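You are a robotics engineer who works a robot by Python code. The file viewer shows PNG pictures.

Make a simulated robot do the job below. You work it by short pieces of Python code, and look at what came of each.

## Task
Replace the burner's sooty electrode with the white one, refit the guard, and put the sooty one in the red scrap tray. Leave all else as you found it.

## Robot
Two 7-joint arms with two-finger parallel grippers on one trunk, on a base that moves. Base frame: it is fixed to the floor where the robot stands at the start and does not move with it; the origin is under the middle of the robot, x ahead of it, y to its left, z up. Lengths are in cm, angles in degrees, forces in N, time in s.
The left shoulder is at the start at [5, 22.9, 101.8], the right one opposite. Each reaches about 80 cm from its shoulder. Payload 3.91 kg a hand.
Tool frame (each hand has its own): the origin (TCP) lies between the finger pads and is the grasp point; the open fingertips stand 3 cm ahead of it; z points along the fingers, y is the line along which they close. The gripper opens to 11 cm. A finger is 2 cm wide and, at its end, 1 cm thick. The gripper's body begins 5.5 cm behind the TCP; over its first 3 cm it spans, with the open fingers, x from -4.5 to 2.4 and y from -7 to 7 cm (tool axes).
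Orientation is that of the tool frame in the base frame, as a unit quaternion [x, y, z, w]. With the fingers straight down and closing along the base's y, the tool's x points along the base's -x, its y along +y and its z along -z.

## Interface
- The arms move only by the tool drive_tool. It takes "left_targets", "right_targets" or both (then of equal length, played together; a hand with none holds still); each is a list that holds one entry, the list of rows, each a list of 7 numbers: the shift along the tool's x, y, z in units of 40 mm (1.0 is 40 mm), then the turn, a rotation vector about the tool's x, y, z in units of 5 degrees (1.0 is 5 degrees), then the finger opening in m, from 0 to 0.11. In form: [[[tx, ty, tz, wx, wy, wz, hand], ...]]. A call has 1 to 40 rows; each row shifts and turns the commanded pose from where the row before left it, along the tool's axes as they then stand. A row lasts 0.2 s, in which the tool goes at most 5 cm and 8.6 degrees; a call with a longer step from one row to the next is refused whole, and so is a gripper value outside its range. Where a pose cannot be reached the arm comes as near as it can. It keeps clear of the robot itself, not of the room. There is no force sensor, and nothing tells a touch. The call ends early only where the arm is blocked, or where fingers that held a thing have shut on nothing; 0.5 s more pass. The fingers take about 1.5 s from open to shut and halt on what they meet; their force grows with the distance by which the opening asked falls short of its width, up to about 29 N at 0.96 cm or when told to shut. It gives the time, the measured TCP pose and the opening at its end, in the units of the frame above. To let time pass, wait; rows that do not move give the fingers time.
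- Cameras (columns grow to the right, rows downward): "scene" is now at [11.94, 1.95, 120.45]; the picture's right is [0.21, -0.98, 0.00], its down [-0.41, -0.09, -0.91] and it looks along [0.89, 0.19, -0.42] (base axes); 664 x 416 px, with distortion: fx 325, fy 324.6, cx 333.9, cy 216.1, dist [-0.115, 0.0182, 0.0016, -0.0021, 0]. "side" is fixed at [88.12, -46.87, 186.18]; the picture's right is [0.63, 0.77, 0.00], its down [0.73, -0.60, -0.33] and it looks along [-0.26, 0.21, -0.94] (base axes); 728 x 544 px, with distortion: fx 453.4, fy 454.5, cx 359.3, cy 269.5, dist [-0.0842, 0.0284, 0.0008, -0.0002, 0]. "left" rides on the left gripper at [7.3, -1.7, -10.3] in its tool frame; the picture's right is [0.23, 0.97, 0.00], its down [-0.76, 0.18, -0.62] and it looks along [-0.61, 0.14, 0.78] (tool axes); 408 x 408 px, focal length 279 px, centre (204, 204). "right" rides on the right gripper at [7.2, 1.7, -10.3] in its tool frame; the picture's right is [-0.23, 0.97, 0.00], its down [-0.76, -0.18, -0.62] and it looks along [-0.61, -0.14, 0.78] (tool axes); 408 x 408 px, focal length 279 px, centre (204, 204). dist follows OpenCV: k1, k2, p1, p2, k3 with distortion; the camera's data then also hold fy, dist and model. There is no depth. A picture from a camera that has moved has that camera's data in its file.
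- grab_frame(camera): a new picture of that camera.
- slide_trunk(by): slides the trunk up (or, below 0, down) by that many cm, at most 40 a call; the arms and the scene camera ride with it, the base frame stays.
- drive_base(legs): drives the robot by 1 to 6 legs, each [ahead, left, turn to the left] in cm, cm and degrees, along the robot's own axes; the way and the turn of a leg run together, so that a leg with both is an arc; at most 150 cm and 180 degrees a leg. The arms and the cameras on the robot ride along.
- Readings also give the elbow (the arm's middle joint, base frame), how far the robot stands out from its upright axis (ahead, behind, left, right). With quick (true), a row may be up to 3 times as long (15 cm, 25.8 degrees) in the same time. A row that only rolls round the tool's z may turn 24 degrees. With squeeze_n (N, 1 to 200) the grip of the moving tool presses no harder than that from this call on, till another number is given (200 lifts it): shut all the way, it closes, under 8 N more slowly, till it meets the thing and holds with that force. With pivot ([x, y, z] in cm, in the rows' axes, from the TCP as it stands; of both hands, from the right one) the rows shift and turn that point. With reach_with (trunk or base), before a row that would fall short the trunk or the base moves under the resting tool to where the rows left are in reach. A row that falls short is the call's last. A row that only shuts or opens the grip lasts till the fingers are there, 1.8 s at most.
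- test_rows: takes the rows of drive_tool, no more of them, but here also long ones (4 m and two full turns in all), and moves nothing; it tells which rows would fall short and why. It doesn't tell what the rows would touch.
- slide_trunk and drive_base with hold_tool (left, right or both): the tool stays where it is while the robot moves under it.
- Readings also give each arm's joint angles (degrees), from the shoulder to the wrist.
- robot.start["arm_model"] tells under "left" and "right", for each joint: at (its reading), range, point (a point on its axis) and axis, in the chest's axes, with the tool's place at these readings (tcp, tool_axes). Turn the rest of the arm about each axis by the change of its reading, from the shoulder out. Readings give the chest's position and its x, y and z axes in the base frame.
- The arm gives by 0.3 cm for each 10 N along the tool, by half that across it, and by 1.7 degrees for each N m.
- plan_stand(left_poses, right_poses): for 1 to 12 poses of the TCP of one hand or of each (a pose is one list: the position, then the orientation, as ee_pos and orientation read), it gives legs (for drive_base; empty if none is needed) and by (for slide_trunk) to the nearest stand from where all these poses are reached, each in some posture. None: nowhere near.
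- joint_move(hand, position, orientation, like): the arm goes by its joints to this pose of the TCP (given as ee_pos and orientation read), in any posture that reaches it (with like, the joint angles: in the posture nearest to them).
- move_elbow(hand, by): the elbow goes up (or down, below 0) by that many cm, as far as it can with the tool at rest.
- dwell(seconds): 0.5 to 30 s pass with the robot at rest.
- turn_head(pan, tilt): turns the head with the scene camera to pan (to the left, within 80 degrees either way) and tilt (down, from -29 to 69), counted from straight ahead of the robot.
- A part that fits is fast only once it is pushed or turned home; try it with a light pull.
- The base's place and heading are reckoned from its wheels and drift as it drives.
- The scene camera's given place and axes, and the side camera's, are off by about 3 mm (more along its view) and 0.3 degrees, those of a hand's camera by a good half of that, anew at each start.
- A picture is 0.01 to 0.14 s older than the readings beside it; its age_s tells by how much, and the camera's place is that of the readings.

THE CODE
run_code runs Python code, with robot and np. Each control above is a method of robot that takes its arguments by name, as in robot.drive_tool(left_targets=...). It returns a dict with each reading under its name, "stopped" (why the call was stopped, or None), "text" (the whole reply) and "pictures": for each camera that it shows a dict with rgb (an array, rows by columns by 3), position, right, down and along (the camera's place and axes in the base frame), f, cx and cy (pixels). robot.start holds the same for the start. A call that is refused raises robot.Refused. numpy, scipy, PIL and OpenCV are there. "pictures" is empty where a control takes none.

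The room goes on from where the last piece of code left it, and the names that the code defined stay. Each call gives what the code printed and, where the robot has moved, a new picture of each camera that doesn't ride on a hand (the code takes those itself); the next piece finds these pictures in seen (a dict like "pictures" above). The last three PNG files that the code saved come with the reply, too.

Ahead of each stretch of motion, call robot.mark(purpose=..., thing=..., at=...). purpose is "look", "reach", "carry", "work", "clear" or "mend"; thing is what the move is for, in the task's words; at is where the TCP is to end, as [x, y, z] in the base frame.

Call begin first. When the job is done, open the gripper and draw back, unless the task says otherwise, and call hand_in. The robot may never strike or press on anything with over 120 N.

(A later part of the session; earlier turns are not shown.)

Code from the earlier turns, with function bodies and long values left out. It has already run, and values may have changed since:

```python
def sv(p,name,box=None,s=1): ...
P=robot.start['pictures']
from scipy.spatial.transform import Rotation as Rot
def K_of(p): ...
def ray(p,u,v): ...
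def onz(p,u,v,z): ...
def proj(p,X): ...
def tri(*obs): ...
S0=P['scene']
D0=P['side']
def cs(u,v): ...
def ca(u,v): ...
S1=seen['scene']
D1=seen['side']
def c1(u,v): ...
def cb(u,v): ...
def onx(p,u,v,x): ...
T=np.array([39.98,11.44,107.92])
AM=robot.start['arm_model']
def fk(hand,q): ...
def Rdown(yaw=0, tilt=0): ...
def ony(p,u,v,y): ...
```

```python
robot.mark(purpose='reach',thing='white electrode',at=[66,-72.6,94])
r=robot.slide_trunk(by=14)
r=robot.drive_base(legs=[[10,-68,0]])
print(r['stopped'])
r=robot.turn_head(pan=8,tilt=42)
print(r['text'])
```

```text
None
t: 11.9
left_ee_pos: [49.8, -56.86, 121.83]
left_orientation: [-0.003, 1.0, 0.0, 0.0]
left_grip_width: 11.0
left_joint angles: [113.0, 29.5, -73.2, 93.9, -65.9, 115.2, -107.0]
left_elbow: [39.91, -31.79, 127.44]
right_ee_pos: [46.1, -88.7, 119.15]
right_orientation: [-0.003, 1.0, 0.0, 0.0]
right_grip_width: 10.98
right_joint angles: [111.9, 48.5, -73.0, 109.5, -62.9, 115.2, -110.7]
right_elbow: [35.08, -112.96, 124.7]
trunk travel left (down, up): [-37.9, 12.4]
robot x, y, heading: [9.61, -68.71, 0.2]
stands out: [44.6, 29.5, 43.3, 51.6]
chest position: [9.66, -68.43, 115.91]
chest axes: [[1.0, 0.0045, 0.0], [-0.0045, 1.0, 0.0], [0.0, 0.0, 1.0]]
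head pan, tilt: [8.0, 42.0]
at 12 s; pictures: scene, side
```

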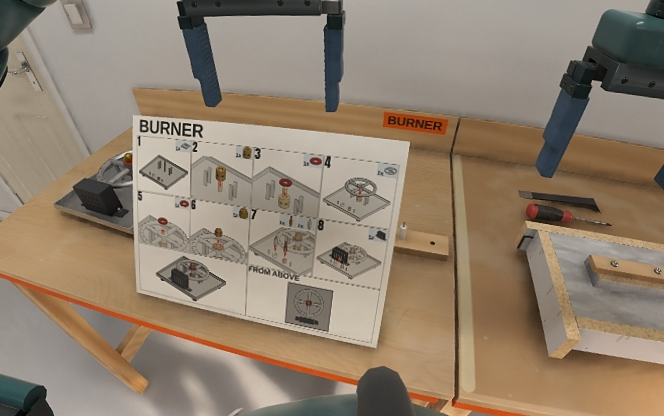

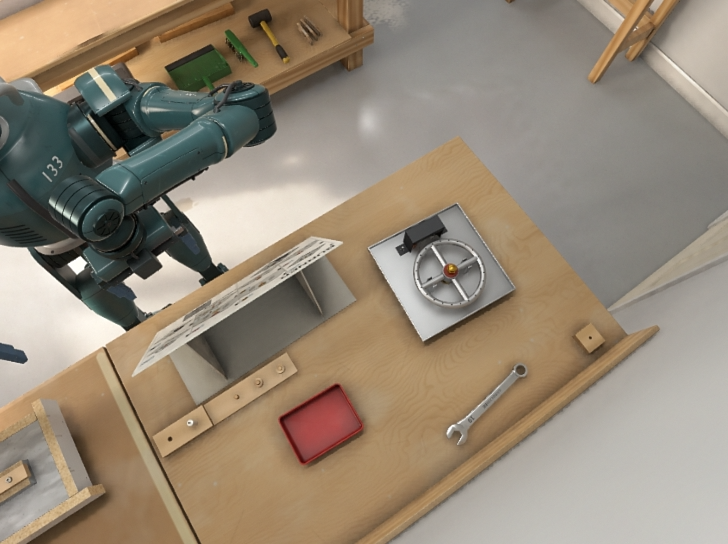

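```python
def grab(cam,n=4):
    ps=[robot.grab_frame(camera=cam)['pictures'][cam] for _ in range(n)]
    p=dict(ps[-1]);p['rgb']=np.mean([q['rgb'].astype(float) for q in ps],0).round().astype(np.uint8)
    return p
class Z:
    def __init__(s,p,box,k,name,gamma=1.0):
        s.p,s.box,s.k=p,box,k
        a=p['rgb']
        if gamma!=1: a=(255*(a/255.)**gamma).astype(np.uint8)
        sv(a,name,box,k)
    def __call__(s,u,v): return (s.p,s.box[0]+(u+.5)/s.k-.5,s.box[1]+(v+.5)/s.k-.5)
st=r
S2=grab('scene');D2=grab('side')
print({a:b for a,b in S2.items() if a!='rgb'});print({a:b for a,b in D2.items() if a!='rgb'})
za=Z(S2,(240,200,400,290),7,'a.png')
zb=Z(S2,(380,205,460,270),13,'b.png')
zc=Z(S2,(120,105,420,355),4,'c.png')
```

```text
{'position': array([ 20.87, -67.17, 131.85]), 'right': array([ 0.1442, -0.9895,  0.    ]), 'down': array([-0.6619, -0.0965, -0.7434]), 'along': array([ 0.7356,  0.1072, -0.6689]), 'f': 325.0, 'cx': 333.9, 'cy': 216.1, 'fy': 324.6, 'dist': array([-0.115 ,  0.0182,  0.0016, -0.0021,  0.    ]), 'model': 'radial', 'age_s': 0.031}
{'position': array([ 88.12, -46.87, 186.18]), 'right': array([0.6345, 0.773 , 0.    ]), 'down': array([ 0.7287, -0.5981, -0.3334]), 'along': array([-0.2577,  0.2115, -0.9428]), 'f': 453.4, 'cx': 359.3, 'cy': 269.5, 'fy': 454.5, 'dist': array([-0.0842,  0.0284,  0.0008, -0.0002,  0.    ]), 'model': 'radial', 'age_s': 0.118}
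at 12 s; pictures: a.png, b.png, c.png
```

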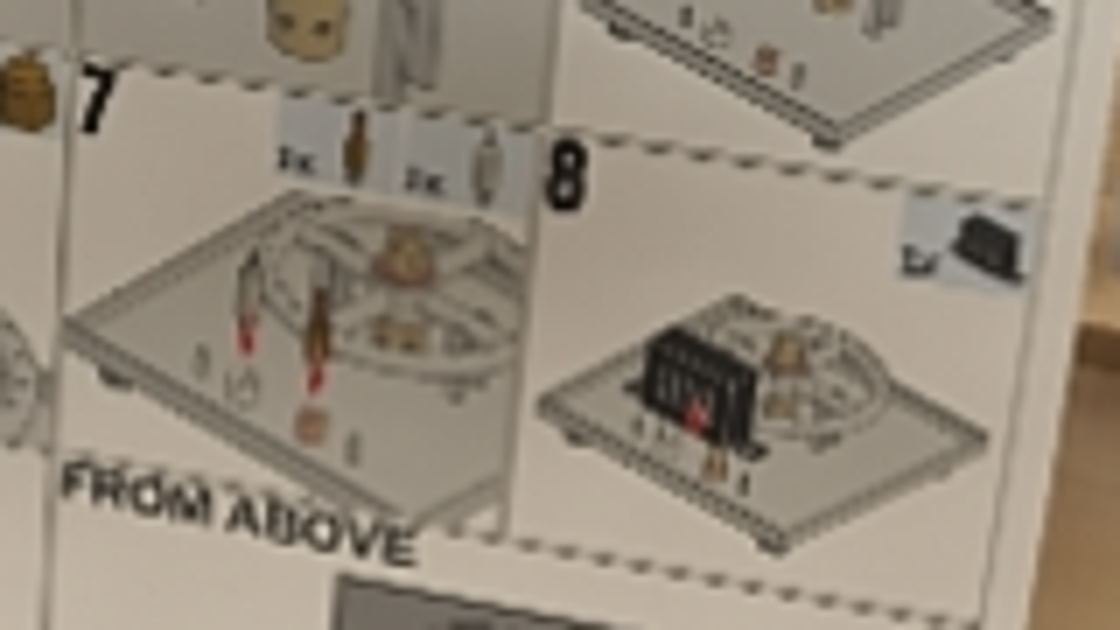

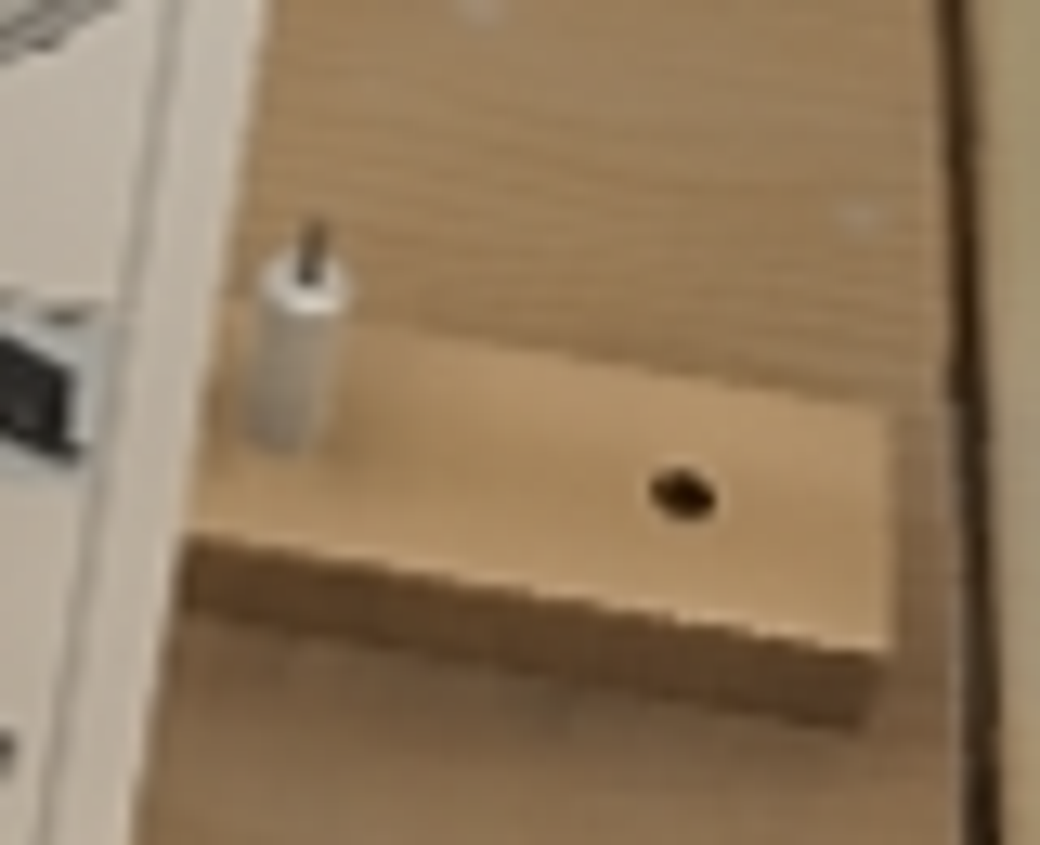

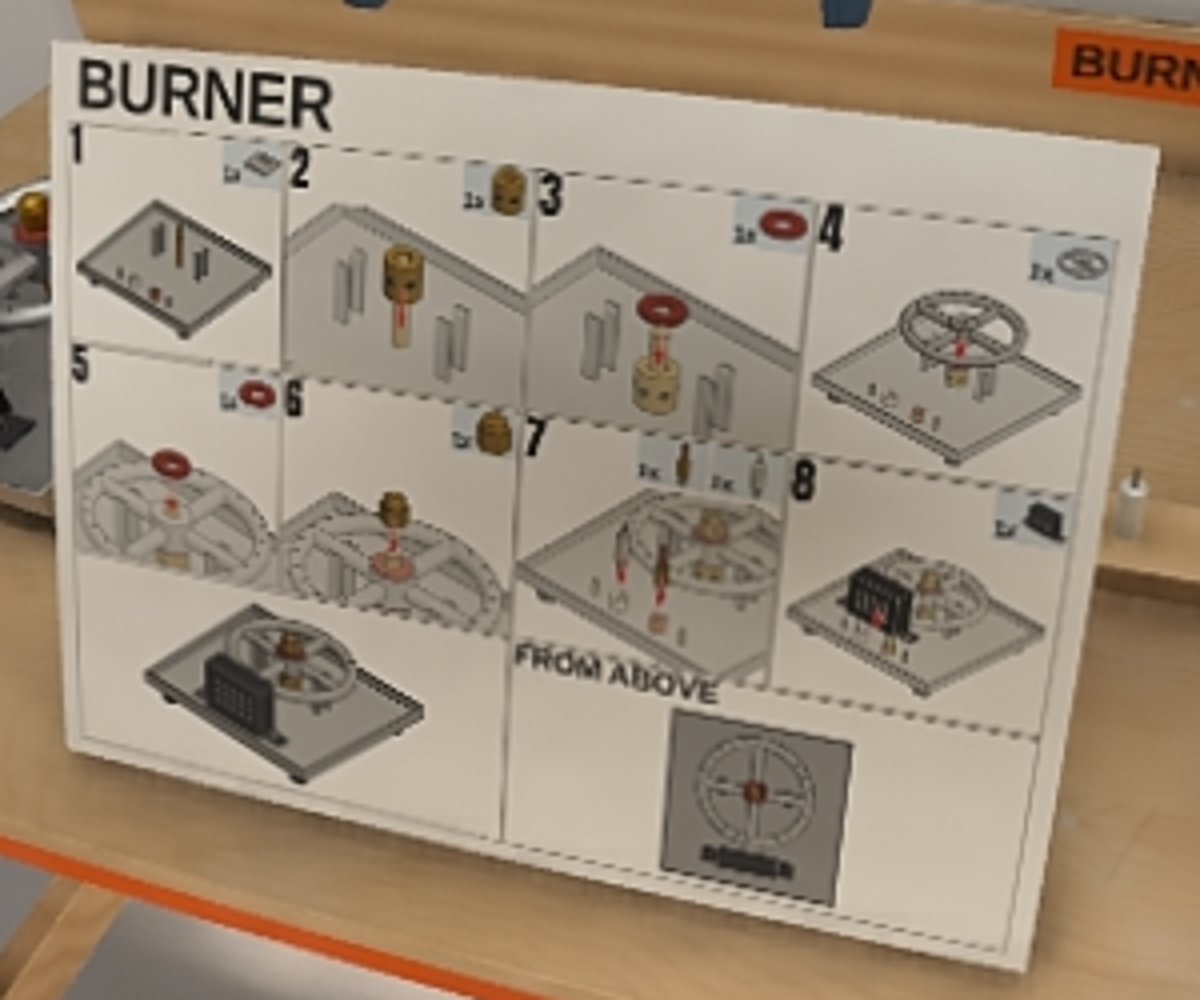

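```python
zd=Z(D2,(145,390,235,465),12,'a.png')
print('wire tip',tri(zb(316,222),zd(522,393)))
print('top',tri(zb(308,277),zd(540,394)))
print('hole',tri(zb(683,493),zd(301,588)))
print('blk FR',tri(zb(890,655),zd(92,563)))
print('blk BR',tri(zb(888,412),zd(213,806)))
print('board TR',tri(zc(1160,148),cb(48,625)))
print('board TL',tri(zc(52,42),cb(892,90)))
print('board BR',tri(zc(1027,972),cb(152,448)))
print('board BL',tri(zc(68,748),cb(767,66)))
X,_=tri(zb(308,277),zd(540,394))
for uv in [(316,218),(308,277),(286,428),(263,277),(352,283)]:
    print(uv,onx(*zb(*uv),X[0]).round(2))
X2,_=tri(zb(890,655),zd(92,563))
print(onx(*zb(890,655),X2[0]).round(2),onx(*zb(866,728),X2[0]).round(2))
```

```text
wire tip (array([ 65.51, -73.3 ,  91.48]), [0.32, 0.32])
top (array([ 65.48, -73.34,  90.45]), [0.31, 0.31])
hole (array([ 64.85, -79.23,  87.5 ]), [0.3, 0.3])
blk FR (array([ 62.16, -81.98,  87.4 ]), [0.3, 0.3])
blk BR (array([ 66.91, -82.41,  87.54]), [0.33, 0.33])
board TR (array([ 58.27, -71.14, 111.69]), [0.28, 0.28])
board TL (array([ 61.99, -29.33, 111.61]), [0.19, 0.19])
board BR (array([ 43.3 , -69.74,  86.14]), [0.48, 0.48])
board BL (array([ 46.97, -28.17,  85.77]), [0.34, 0.34])
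(316, 218) [ 65.48 -73.59  91.69]
(308, 277) [ 65.48 -73.64  90.55]
(286, 428) [ 65.48 -73.75  87.48]
(263, 277) [ 65.48 -73.01  90.46]
(352, 283) [ 65.48 -74.27  90.51]
[ 62.16 -82.26  87.5 ] [ 62.16 -82.29  85.92]
at 12 s; pictures: a.png
```

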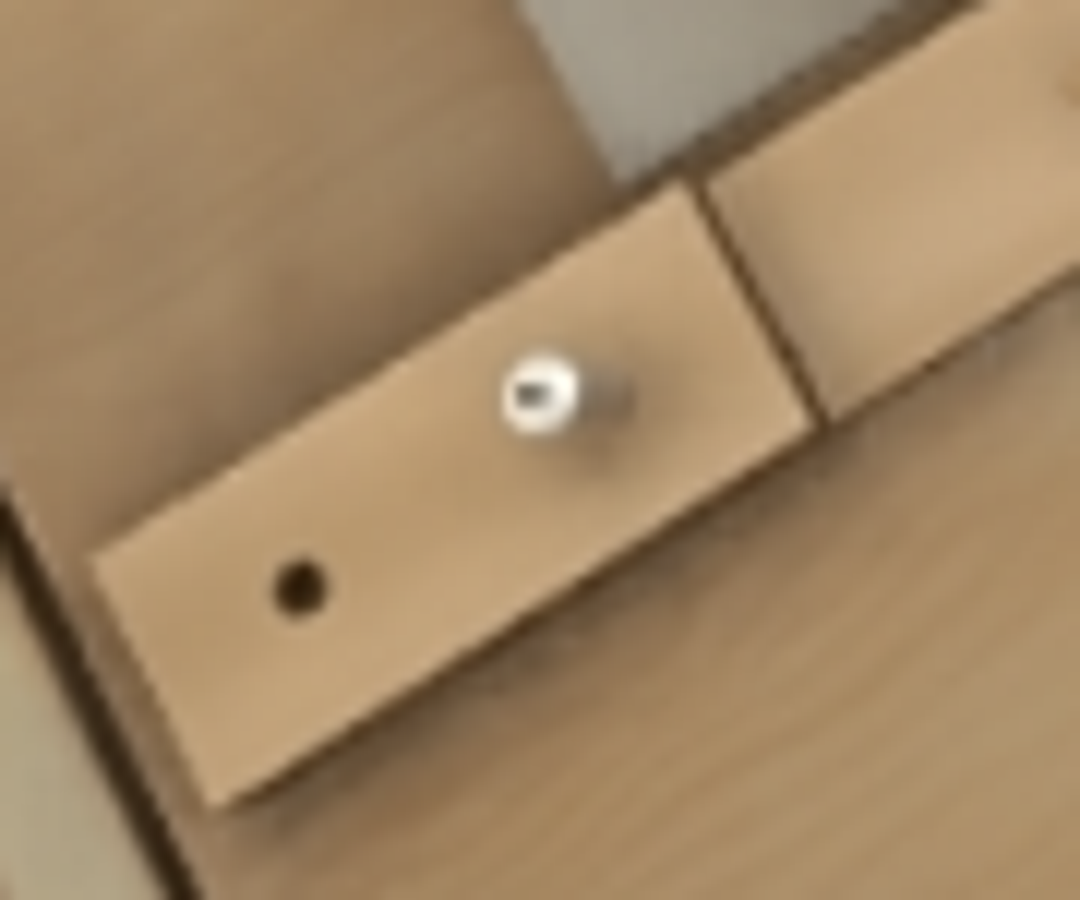

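```python
from scipy.spatial.transform import Slerp
from scipy.interpolate import PchipInterpolator
def pose(h,s=None):
    s=s or st
    return np.array(s[h+'_ee_pos'],float),Rot.from_quat(s[h+'_orientation'])
GR={'left':0.11,'right':0.11}
def plan(h,wps,grip=None,v=14.,w=28.,n=None,start=None,gspan=(0,1)):
    p0,R0=start or pose(h)
    Ps=[p0];Rs=[R0]
    for p,R in wps:
        Ps.append(np.array(p,float));Rs.append(R if R is not None else Rs[-1])
    d=[max(np.linalg.norm(Ps[i+1]-Ps[i])/v,np.degrees((Rs[i].inv()*Rs[i+1]).magnitude())/w,1e-4) for i in range(len(Ps)-1)]
    s=np.r_[0,np.cumsum(d)];Tt=s[-1]
    if n is None: n=max(2,int(np.ceil(Tt/0.2))+2)
    vel=np.minimum(np.minimum(np.arange(1,n+1),np.arange(n,0,-1))/3.,1);ss=np.cumsum(vel)/vel.sum()*Tt
    ss=np.minimum(ss,Tt)
    f=PchipInterpolator(s,np.array(Ps));sl=Slerp(s,Rot.concatenate(Rs))
    g0=GR[h];g1=g0 if grip is None else grip
    rows=[];pp,Rp=p0,R0
    for i,x in enumerate(ss):
        p=f(x);R=sl(x)
        a=np.clip(((i+1)/n-gspan[0])/(gspan[1]-gspan[0]),0,1)
        rows.append([float(z) for z in list(Rp.inv().apply(p-pp)/4)+list(np.degrees((Rp.inv()*R).as_rotvec())/5)+[g0+(g1-g0)*a]])
        pp,Rp=p,R
    return rows
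def show(r=None,hs=('left','right')):
    r=r or st
    print('t',r['t'],'stopped',r['stopped'],'chest',r['chest position'])
    for h in hs:
        p,R=pose(h,r);e=(R*Rdown(0).inv()).as_euler('ZYX',degrees=True)
        print(h,p,'ypr',e.round(2),'grip',r[h+'_grip_width'],'elbow',r[h+'_elbow'],'q',r[h+'_joint angles'])
def run(left=None,right=None,**kw):
    global st
    a={}
    if left is not None: a['left_targets']=[left]
    if right is not None: a['right_targets']=[right]
    r=robot.drive_tool(**a,**kw)
    if left is not None: GR['left']=left[-1][6]
    if right is not None: GR['right']=right[-1][6]
    st=r;show(r,[h for h,x in (('left',left),('right',right)) if x is not None]);return r
RW=Rdown(25)
rows=plan('right',[((62,-85,107),Rdown(18)),((66.5,-77.5,98),RW)],grip=0.035)
print(len(rows))
print(robot.test_rows(right_targets=[rows+plan('right',[((65.5,-73.6,95),RW),((65.5,-73.6,91),RW)],start=(np.array([66.5,-77.5,98]),RW))])['text'])
```

```text
14
every row is in reach
at 12 s; pictures: scene, side
```

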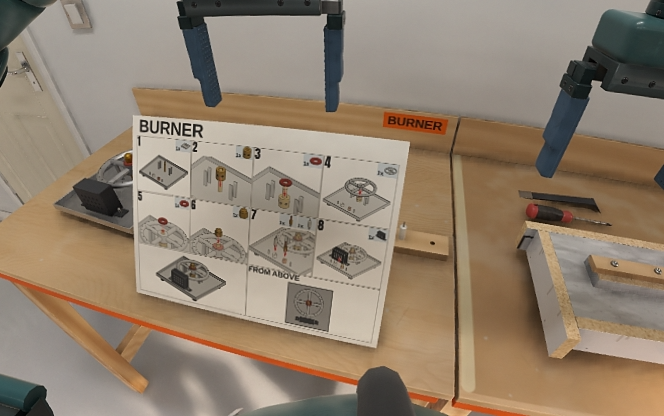

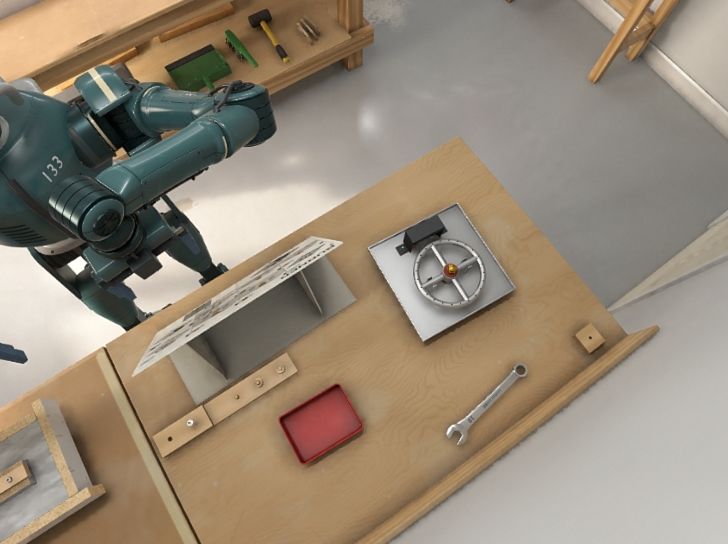

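```python
robot.mark(purpose='reach',thing='white electrode',at=[65.5,-73.6,91])
run(right=rows)
H1=grab('right');S3=grab('scene');st1=st
z1=Z(H1,(0,0,408,300),2.7,'a.png')
z3=Z(S3,(350,40,560,280),4,'b.png')
print({a:b for a,b in H1.items() if a!='rgb'})
```

```text
t 15.1 stopped None chest [9.66, -68.44, 115.94]
right [ 66.5  -77.5   98.12] ypr [24.71  0.22  0.05] grip 3.51 elbow [44.94, -98.6, 117.81] q [93.7, 17.2, -94.5, 65.1, -85.3, 88.6, -156.8]
{'position': array([ 59.2 , -78.88, 108.35]), 'right': array([-0.1994,  0.9799, -0.0015]), 'down': array([0.7688, 0.1574, 0.6199]), 'along': array([ 0.6076,  0.1225, -0.7847]), 'f': 278.6, 'cx': 204.0, 'cy': 204.0, 'age_s': 0.043}
at 15 s; pictures: scene, side, a.png, b.png
```

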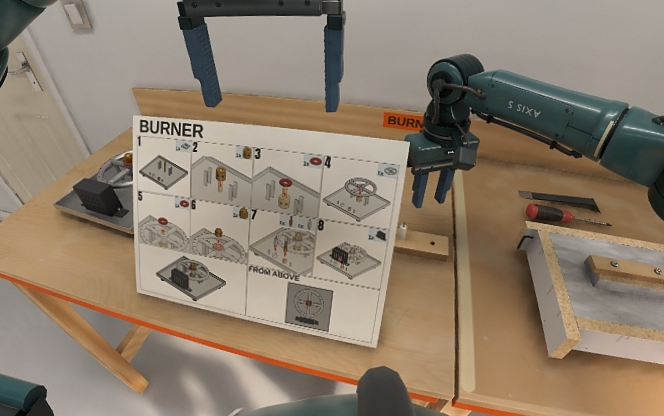

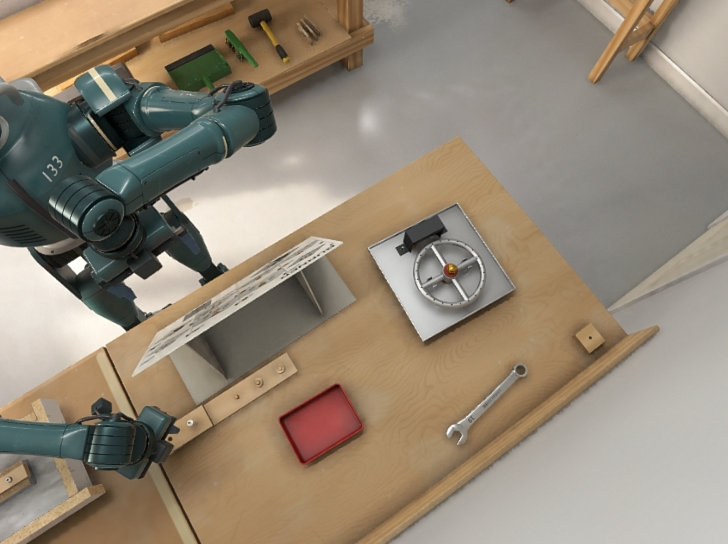

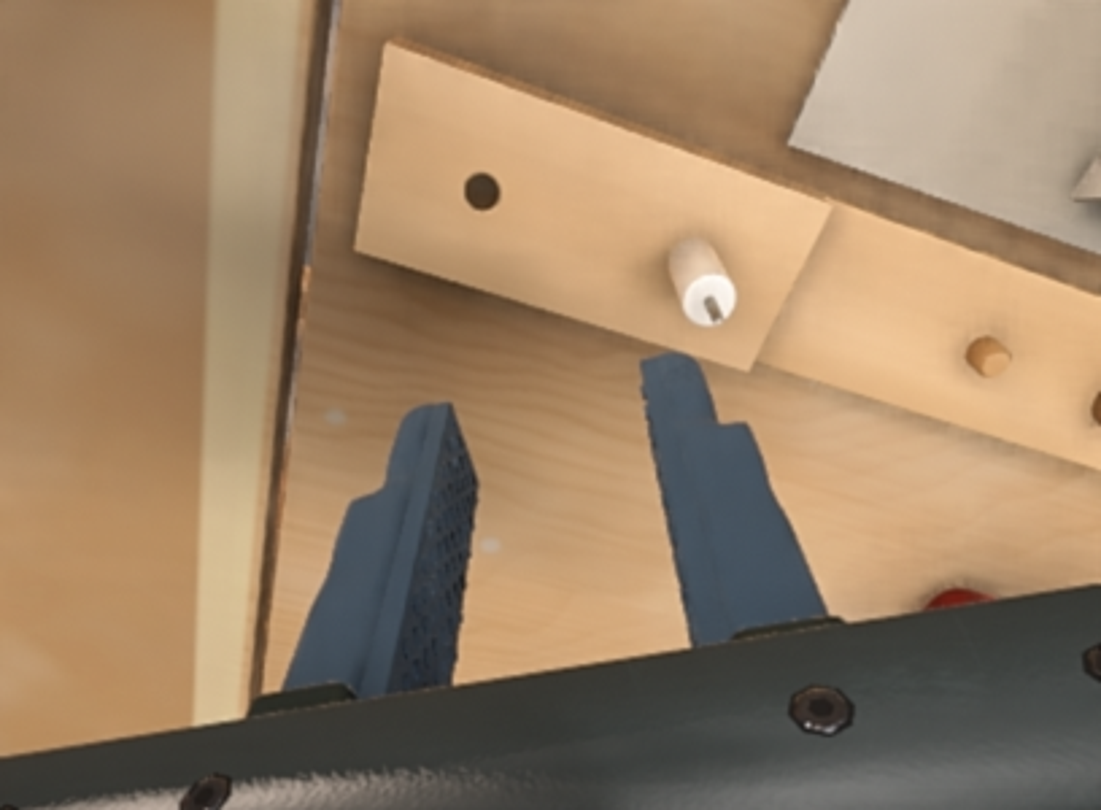

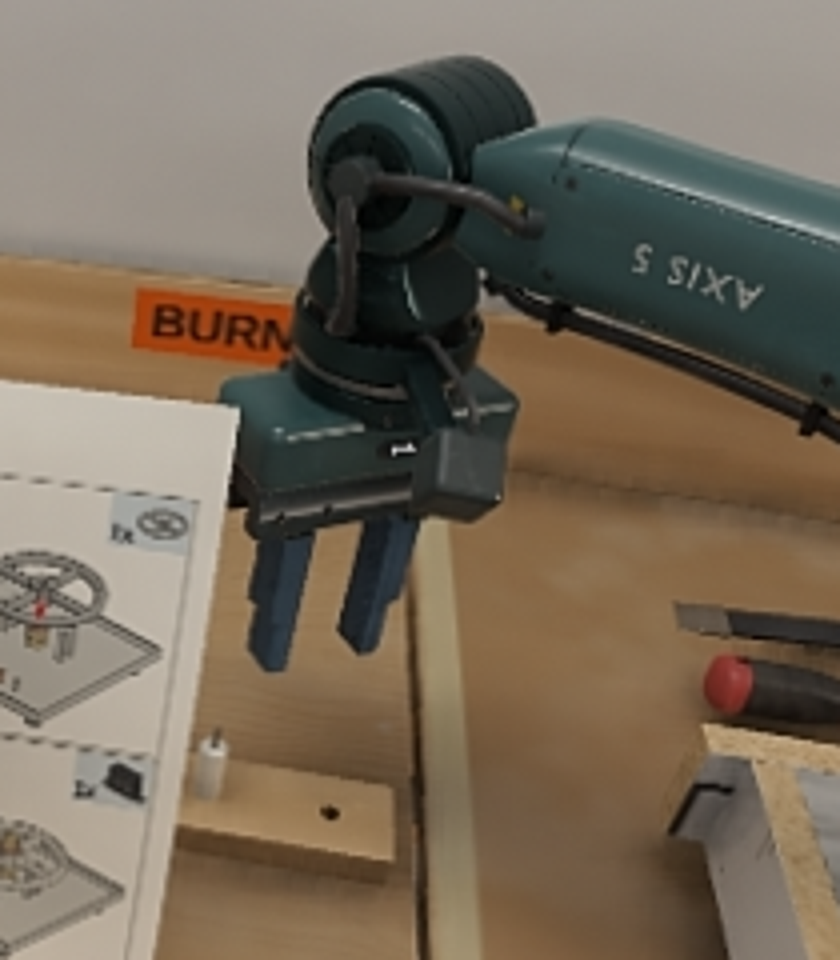

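```python
print('top',tri(z1(709,300),zb(308,277)), tri(z1(709,300),zd(540,394)), onz(*z1(709,300),90.5))
print('hole',tri(z1(482,191),zb(683,493)), tri(z1(482,191),zd(301,588)),onz(*z1(482,191),87.5))
print('FR',tri(z1(385,44),zb(890,655)),onz(*z1(385,44),87.5))
print('BR',tri(z1(355,249),zb(888,412)),onz(*z1(355,249),87.5))
print('FL',onz(*z1(832,207),87.5),'BL',onz(*z1(750,371),87.5))
print('side',[onz(*zd(*uv),87.5).round(2) for uv in [(92,563),(213,806),(684,180),(816,425)]])
def toolcam(p,h,s):
    t,R=pose(h,s);q=dict(p)
    q['position']=R.inv().apply(p['position']-t)
    for k in ('right','down','along'): q[k]=R.inv().apply(p[k])
    return q
for p,s in ((P['right'],robot.start),(H1,st1)):
    q=toolcam(p,'right',s);print([q[k].round(3) for k in ('position','right','down','along')])
q=toolcam(H1,'right',st1)
for uv,y in (((450,403),-1.755),((479,482),-1.755),((641,361),1.755)):
    _,u,v=z1(*uv);print(uv,ony(q,u,v,y).round(2),onz(q,u,v,2.7).round(2),onz(q,u,v,3).round(2))
q=toolcam(P['right'],'right',robot.start)
for uv,y in (((240,393),-5.49),((274,459),-5.49),((756,282),5.49),((755,364),5.49)):
    u,v=(uv[0]+.5)/2.4-.5,(uv[1]+.5)/2.4-.5;print(uv,ony(q,u,v,y).round(2),onz(q,u,v,2.7).round(2),onz(q,u,v,3).round(2))
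q=toolcam(P['left'],'left',robot.start);print([q[k].round(3) for k in ('position','right','down','along')])
for uv,y in (((241,288),-5.5),((242,367),-5.5),((740,398),5.5),((705,462),5.5)):
    u,v=(uv[0]+.5)/2.4-.5,(uv[1]+.5)/2.4-.5;print(uv,ony(q,u,v,y).round(2),onz(q,u,v,2.7).round(2),onz(q,u,v,3).round(2))
z1b=Z(H1,(130,70,300,200),7,'a.png')
```

```text
top (array([ 64.78, -73.79,  90.96]), [0.3, 0.3]) (array([ 65.17, -73.47,  88.98]), [0.07, 0.07]) [ 64.75237781 -73.93689485  90.5       ]
hole (array([ 64.02, -79.49,  88.36]), [0.2, 0.2]) (array([ 64.51, -79.66,  85.68]), [0.16, 0.16]) [ 64.16234465 -79.7222048   87.5       ]
FR (array([ 61.44, -82.12,  88.26]), [0.12, 0.12]) [ 61.50455151 -82.36128265  87.5       ]
BR (array([ 65.92, -82.52,  88.59]), [0.13, 0.13]) [ 66.26767585 -82.85346925  87.5       ]
FL [ 62.73006212 -70.77641985  87.5       ] BL [ 67.46860645 -71.22092319  87.5       ]
side [array([ 62.21, -81.63,  87.5 ]), array([ 66.93, -82.07,  87.5 ]), array([ 63.33, -69.8 ,  87.5 ]), array([ 68.25, -70.27,  87.5 ])]
[array([  7.297,   1.755, -10.37 ]), array([-0.23 ,  0.973, -0.001]), array([-0.761, -0.18 , -0.623]), array([-0.607, -0.143,  0.782])]
[array([  7.248,   1.807, -10.2  ]), array([-0.228,  0.974,  0.001]), array([-0.762, -0.178, -0.623]), array([-0.606, -0.143,  0.782])]
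(450, 403) [ 0.94 -1.76  3.24] [ 1.19 -1.61  2.7 ] [ 1.05 -1.69  3.  ]
(479, 482) [-1.03 -1.76  3.34] [-0.64 -1.59  2.7 ] [-0.83 -1.67  3.  ]
(641, 361) [  8.56   1.76 -13.  ] [1.21 2.04 2.7 ] [1.07 2.05 3.  ]
(240, 393) [ 1.12 -5.49  2.78] [ 1.16 -5.44  2.7 ] [ 1.02 -5.61  3.  ]
(274, 459) [-0.72 -5.49  2.72] [-0.71 -5.48  2.7 ] [-0.89 -5.64  3.  ]
(756, 282) [1.56 5.49 1.77] [1.12 5.78 2.7 ] [0.98 5.87 3.  ]
(755, 364) [-0.18  5.49  1.77] [-0.76  5.78  2.7 ] [-0.94  5.87  3.  ]
[array([  7.254,  -1.786, -10.176]), array([0.226, 0.974, 0.   ]), array([-0.761,  0.177, -0.625]), array([-0.608,  0.141,  0.781])]
(241, 288) [ 1.01 -5.5   2.91] [ 1.11 -5.44  2.7 ] [ 0.97 -5.53  3.  ]
(242, 367) [-0.85 -5.5   2.98] [-0.68 -5.42  2.7 ] [-0.86 -5.51  3.  ]
(740, 398) [0.91 5.5  2.97] [1.04 5.35 2.7 ] [0.89 5.52 3.  ]
(705, 462) [-0.96  5.5   3.  ] [-0.77  5.34  2.7 ] [-0.96  5.5   3.  ]
at 15 s; pictures: a.png
```

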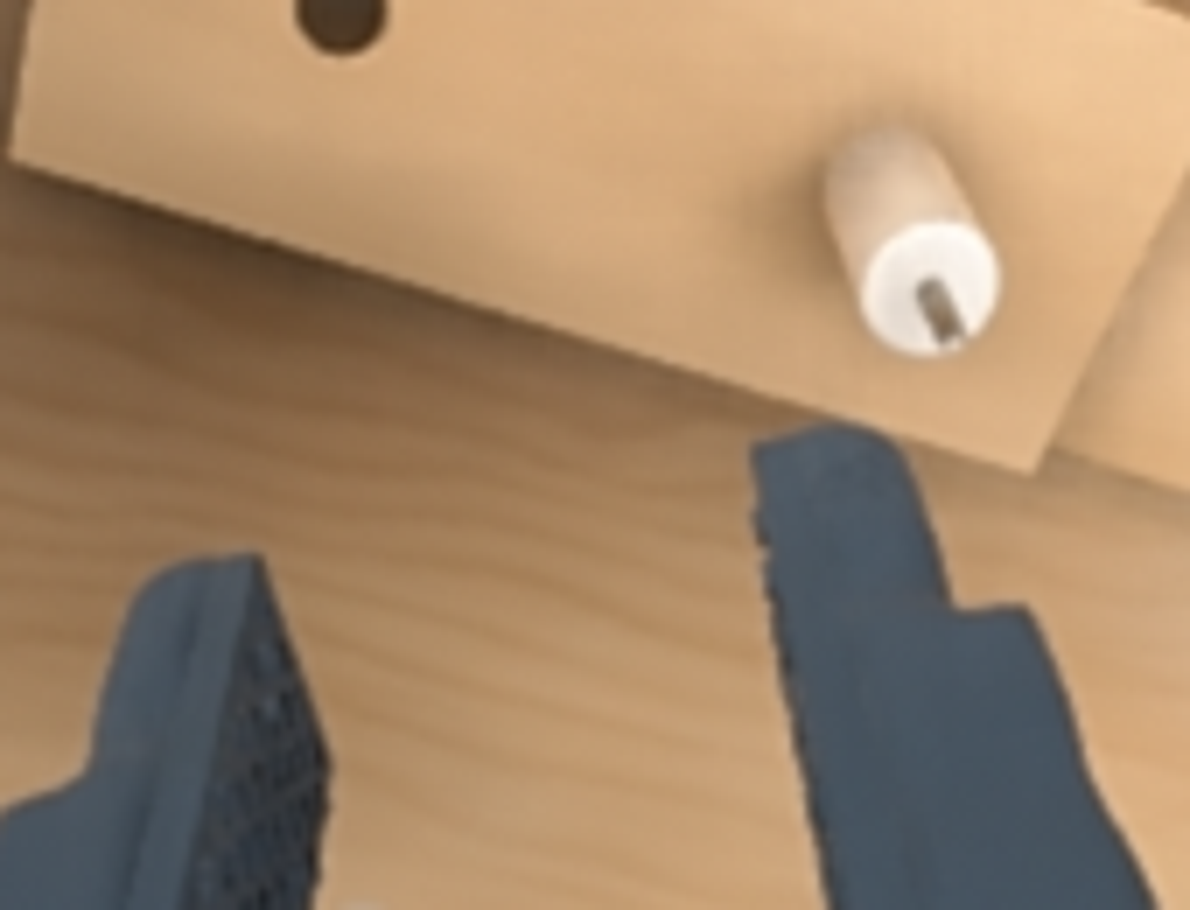

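```python
run(right=plan('right',[((64.9,-74.05,95),RW)],grip=0.03,v=7))
H2=grab('right');S4=grab('scene');st2=st
z2=Z(H2,(100,60,270,190),7,'a.png')
z2f=Z(H2,(0,0,408,300),2.7,'c.png')
z4=Z(S4,(350,40,560,280),4,'b.png')
q=toolcam(H2,'right',st);print([q[k].round(3) for k in ('position','right','down','along')])
```

```text
t 16.9 stopped None chest [9.66, -68.43, 115.94]
right [ 65.05 -73.96  94.85] ypr [25.18 -0.31 -0.19] grip 2.9 elbow [45.18, -96.76, 116.14] q [90.9, 14.2, -95.6, 67.6, -87.4, 85.2, -151.7]
[array([  7.487,   1.811, -10.257]), array([-0.227,  0.974,  0.001]), array([-0.762, -0.177, -0.624]), array([-0.607, -0.142,  0.782])]
at 17 s; pictures: scene, side, a.png, c.png, b.png
```

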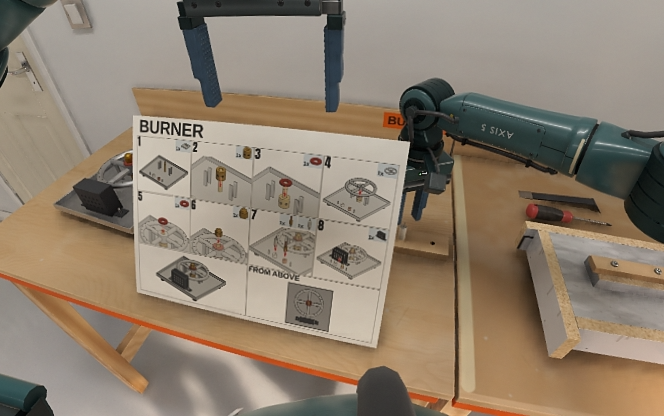

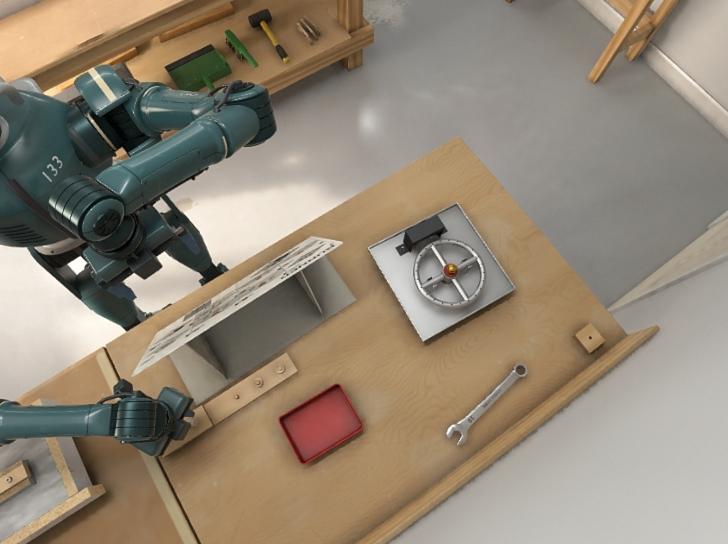

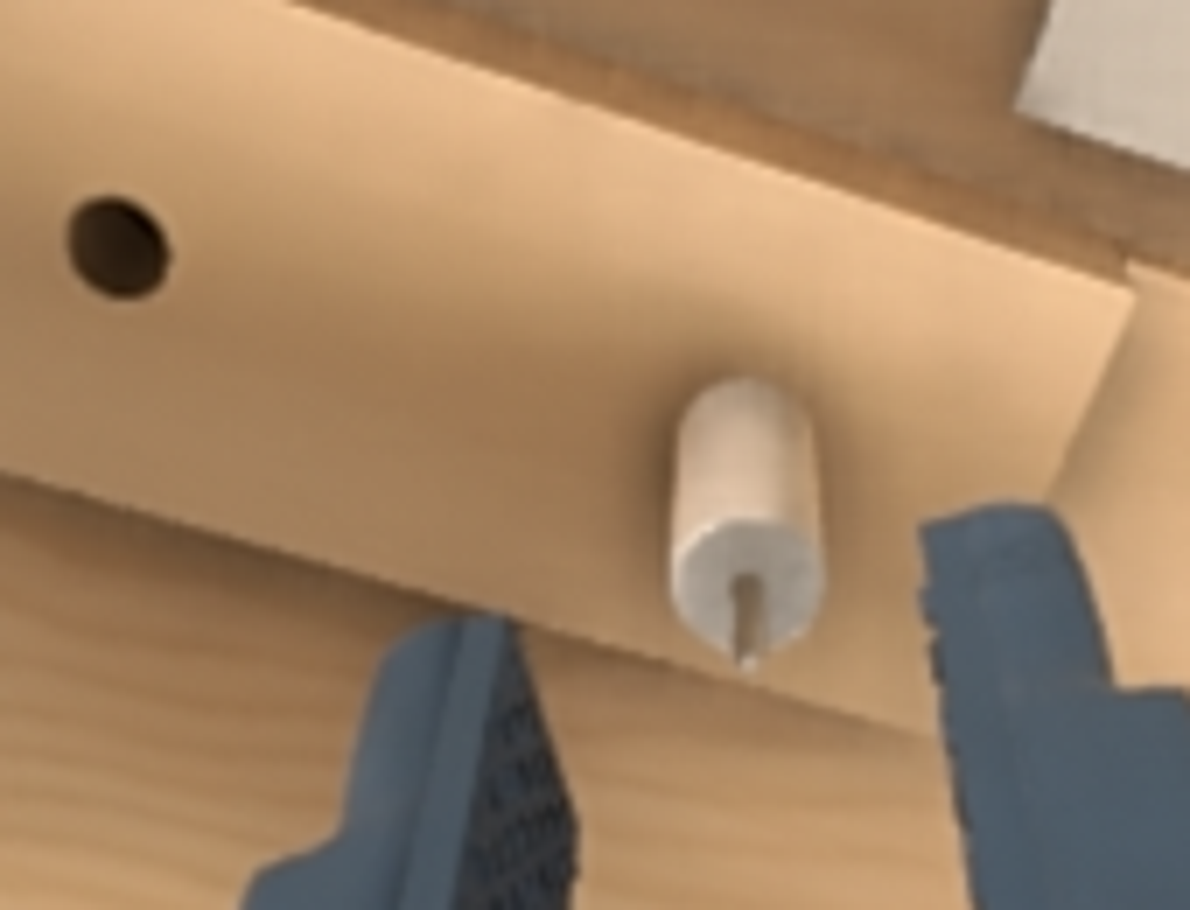

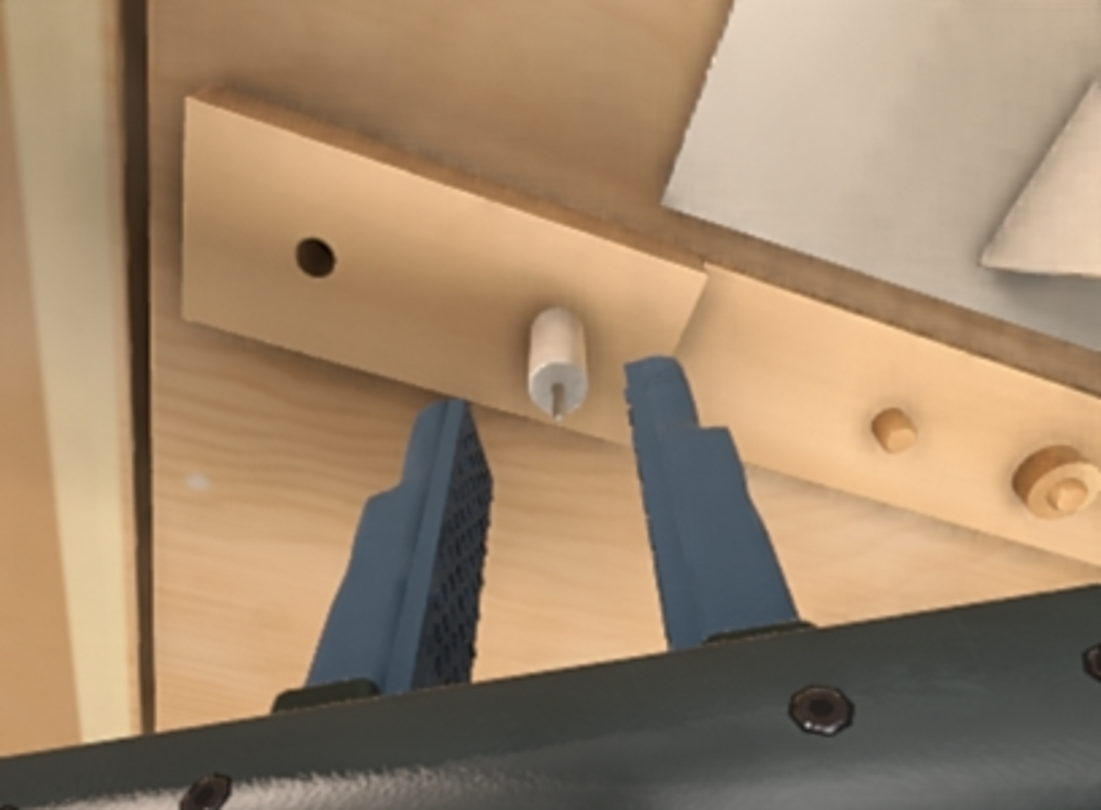

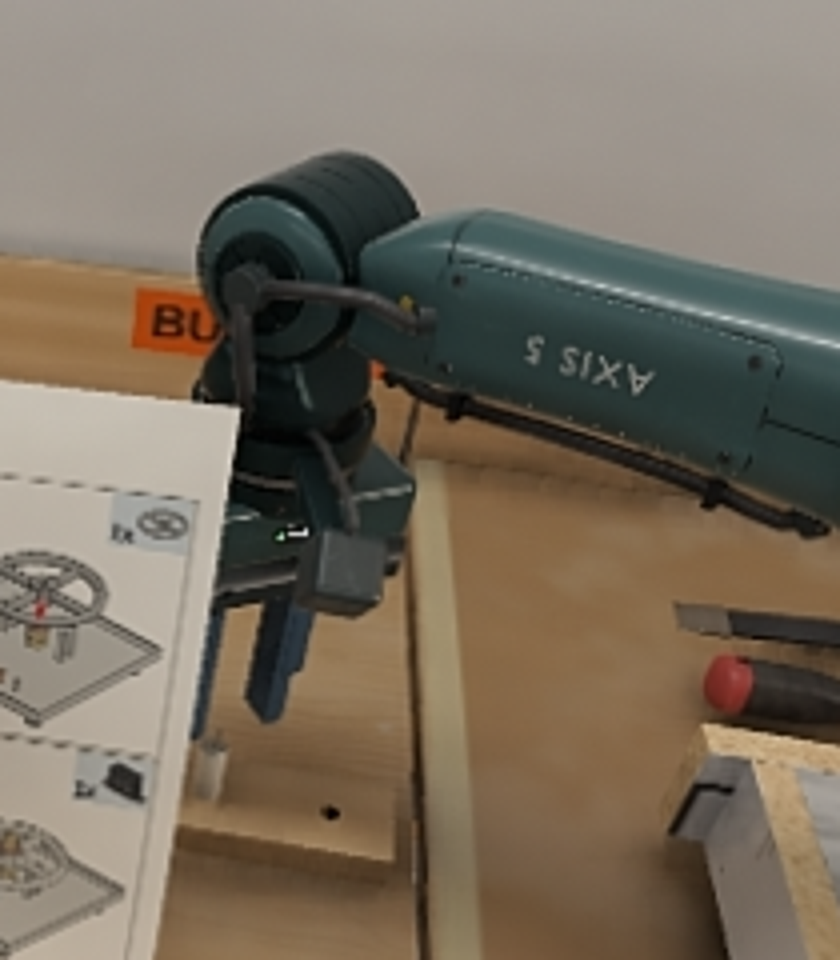

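```python
from scipy.optimize import least_squares
CAM={'right':dict(position=np.array([7.22,1.62,-10.28]),right=np.array([-0.228,0.9737,0.0005]),down=np.array([-0.7617,-0.178,-0.623]),along=np.array([-0.6066,-0.1425,0.782]),f=278.6,cx=204.,cy=204.),
     'left':dict(position=np.array([7.26,-1.78,-10.2]),right=np.array([0.227,0.9739,0.]),down=np.array([-0.7613,0.1775,-0.6236]),along=np.array([-0.6073,0.1416,0.7817]),f=278.6,cx=204.,cy=204.)}
def camat(h,t,R,rgb=None):
    q=dict(CAM[h]);q['position']=np.array(t)+R.apply(q['position'])
    for k in ('right','down','along'): q[k]=R.apply(q[k])
    q['rgb']=rgb
    return q
def ba(views,obs,sp=0.06,sr=0.15):
    # views: [(hand,t,R)], obs: {name:{view:(u,v)}}
    names=list(obs)
    X0=[tri(*[(camat(*views[i]),*uv) for i,uv in obs[n].items()])[0] for n in names]
    nv=len(views)
    def unpack(x):
        V=[(h,np.array(t)+x[6*i:6*i+3],Rot.from_rotvec(np.radians(x[6*i+3:6*i+6]))*R) for i,(h,t,R) in enumerate(views)]
        return V,x[6*nv:].reshape(-1,3)
    def res(x):
        V,X=unpack(x);C=[camat(*v) for v in V];r=[]
        for j,n in enumerate(names):
            for i,uv in obs[n].items(): r+=list((proj(C[i],X[j])[0]-uv)/0.35)
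        for i in range(nv): r+=list(x[6*i:6*i+3]/sp)+list(x[6*i+3:6*i+6]/sr)
        return np.array(r)
    s=least_squares(res,np.r_[np.zeros(6*nv),np.ravel(X0)])
    V,X=unpack(s.x);print('cost',round(2*s.cost,1),'dv',s.x[:6*nv].reshape(-1,6).round(2))
    return V,dict(zip(names,X.round(2)))
o=lambda a:np.array(a[1:])
obs=dict(top={0:o(z1b(931,288)),1:o(z2(747,588))},hole={0:o(z1(482,191)),1:o(z2(119,247))},FR={0:o(z1(385,44)),1:o(z2f(186,98))},BR={0:o(z1b(8,158)),1:o(z2f(183,317))},FL={0:o(z1(832,207)),1:o(z2(1135,296))},bc={0:o(z1(789,145)),1:o(z2(1015,108))},bot={0:o(z1b(887,185)),1:o(z2(745,441))})
V,X=ba([('right',(66.5,-77.5,98.05),RW),('right',(64.92,-74.03,94.93),RW)],obs)
print(X);print([v[1] for v in V])
print(V[1][2].inv().apply(X['top']-V[1][1]))
print(tri(z1b(931,288),z2(747,588)))
for s in (st1,st2):
    t,R,pts=fk('right',s['right_joint angles']);A=np.array(s['chest axes']).T
    print((A@t+s['chest position']).round(2),(Rot.from_matrix(A@R)*Rdown(0).inv()).as_euler('ZYX',degrees=True).round(2))
```

```text
cost 6.8 dv [[-0.05  0.01  0.03 -0.02  0.11 -0.04]
 [ 0.05 -0.01 -0.03  0.03 -0.09  0.06]]
{'top': array([ 64.83, -74.02,  90.46]), 'hole': array([ 64.32, -79.87,  87.19]), 'FR': array([ 61.65, -82.59,  87.05]), 'BR': array([ 66.58, -83.12,  86.96]), 'FL': array([ 62.8 , -70.85,  87.37]), 'bc': array([ 61.82, -72.1 ,  85.96]), 'bot': array([ 64.79, -74.02,  87.55])}
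[array([ 66.44676959, -77.49404176,  98.0813729 ]), array([ 64.9732304 , -74.03595823,  94.89862711])]
[0.13030671 0.07598989 4.43840353]
(array([ 64.9 , -73.78,  89.9 ]), [0.04, 0.04])
[ 66.46 -77.54  98.07] [24.75  0.2  -0.03]
[ 64.83 -74.    94.9 ] [25.22 -0.27 -0.16]
at 17 s; pictures: none, as the robot has not moved
```

```python
NOM={'right':np.array([7.25,1.72,-10.3]),'left':np.array([7.27,-1.72,-10.28])}
def fkb(h,s):
    t,R,pts=fk(h,s[h+'_joint angles']);A=np.array(s['chest axes']).T
    return A@t+s['chest position'],Rot.from_matrix(A@R),pts@A.T+s['chest position']
def fused(h,s=None,p=None,verbose=False):
    s=s or st
    t,R=pose(h,s);tf,Rf,_=fkb(h,s);ts=[t,tf];Rs=[R,Rf]
    if p is not None:
        Mc=np.stack([CAM[h][k] for k in ('right','down','along')],1);Mb=np.stack([p[k] for k in ('right','down','along')],1)
        Rc=Rot.from_matrix(Mb@Mc.T);Rs.append(Rc);ts.append(p['position']-Rc.apply(NOM[h]))
    if verbose: print(np.round(ts,2))
    return np.mean(ts,0),Rot.concatenate(Rs).mean()
V,X=ba([('right',*fused('right',st1,H1,1)),('right',*fused('right',st2,H2,1))],obs,sp=0.04,sr=0.04)
print(X);print([v[1] for v in V])
print(V[1][2].inv().apply(X['top']-V[1][1]))
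g=robot.grab_frame(camera='right');print(g['text'],g['pictures']['right']['position'],H2['position'])
```

```text
[[ 66.5  -77.5   98.12]
 [ 66.46 -77.54  98.07]
 [ 66.47 -77.43  98.02]]
[[ 65.05 -73.96  94.85]
 [ 64.83 -74.    94.9 ]
 [ 64.8  -73.97  94.81]]
cost 6.1 dv [[-0.   -0.01 -0.01 -0.01  0.    0.02]
 [ 0.    0.01  0.01  0.01 -0.   -0.02]]
{'top': array([ 65.  , -73.9 ,  89.97]), 'hole': array([ 64.41, -79.89,  86.83]), 'FR': array([ 61.68, -82.63,  86.76]), 'BR': array([ 66.69, -83.19,  86.63]), 'FL': array([ 62.93, -70.62,  86.71]), 'bc': array([ 61.9 , -71.94,  85.37]), 'bot': array([ 64.94, -73.91,  87.02])}
[array([ 66.47289694, -77.49928148,  98.05996748]), array([ 64.89329855, -73.96793673,  94.86163282])]
[-0.09913843  0.03145263  4.89216256]
taken [ 57.44 -75.5  105.06] [ 57.44 -75.5  105.06]
at 17 s; pictures: none, as the robot has not moved
```

```python
run(right=plan('right',[((64.95,-73.95,91.25),RW)],grip=0.024,v=6,start=fused('right',st,H2)))
H3=grab('right');st3=st
z5=Z(H3,(100,90,270,220),7,'a.png')
z5f=Z(H3,(0,0,408,300),2.7,'c.png')
print(fused('right',st,H3,1)[0])
```

```text
t 18.5 stopped None chest [9.67, -68.32, 115.86]
right [ 64.97 -73.96  91.33] ypr [25.18  0.04  0.36] grip 2.28 elbow [45.33, -96.31, 114.83] q [88.6, 13.5, -98.6, 65.9, -87.4, 81.3, -152.6]
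[[ 64.97 -73.96  91.33]
 [ 64.95 -74.    91.35]
 [ 64.94 -74.09  91.35]]
[ 64.95348829 -74.01701001  91.34566816]
at 18 s; pictures: scene, side, a.png, c.png
```

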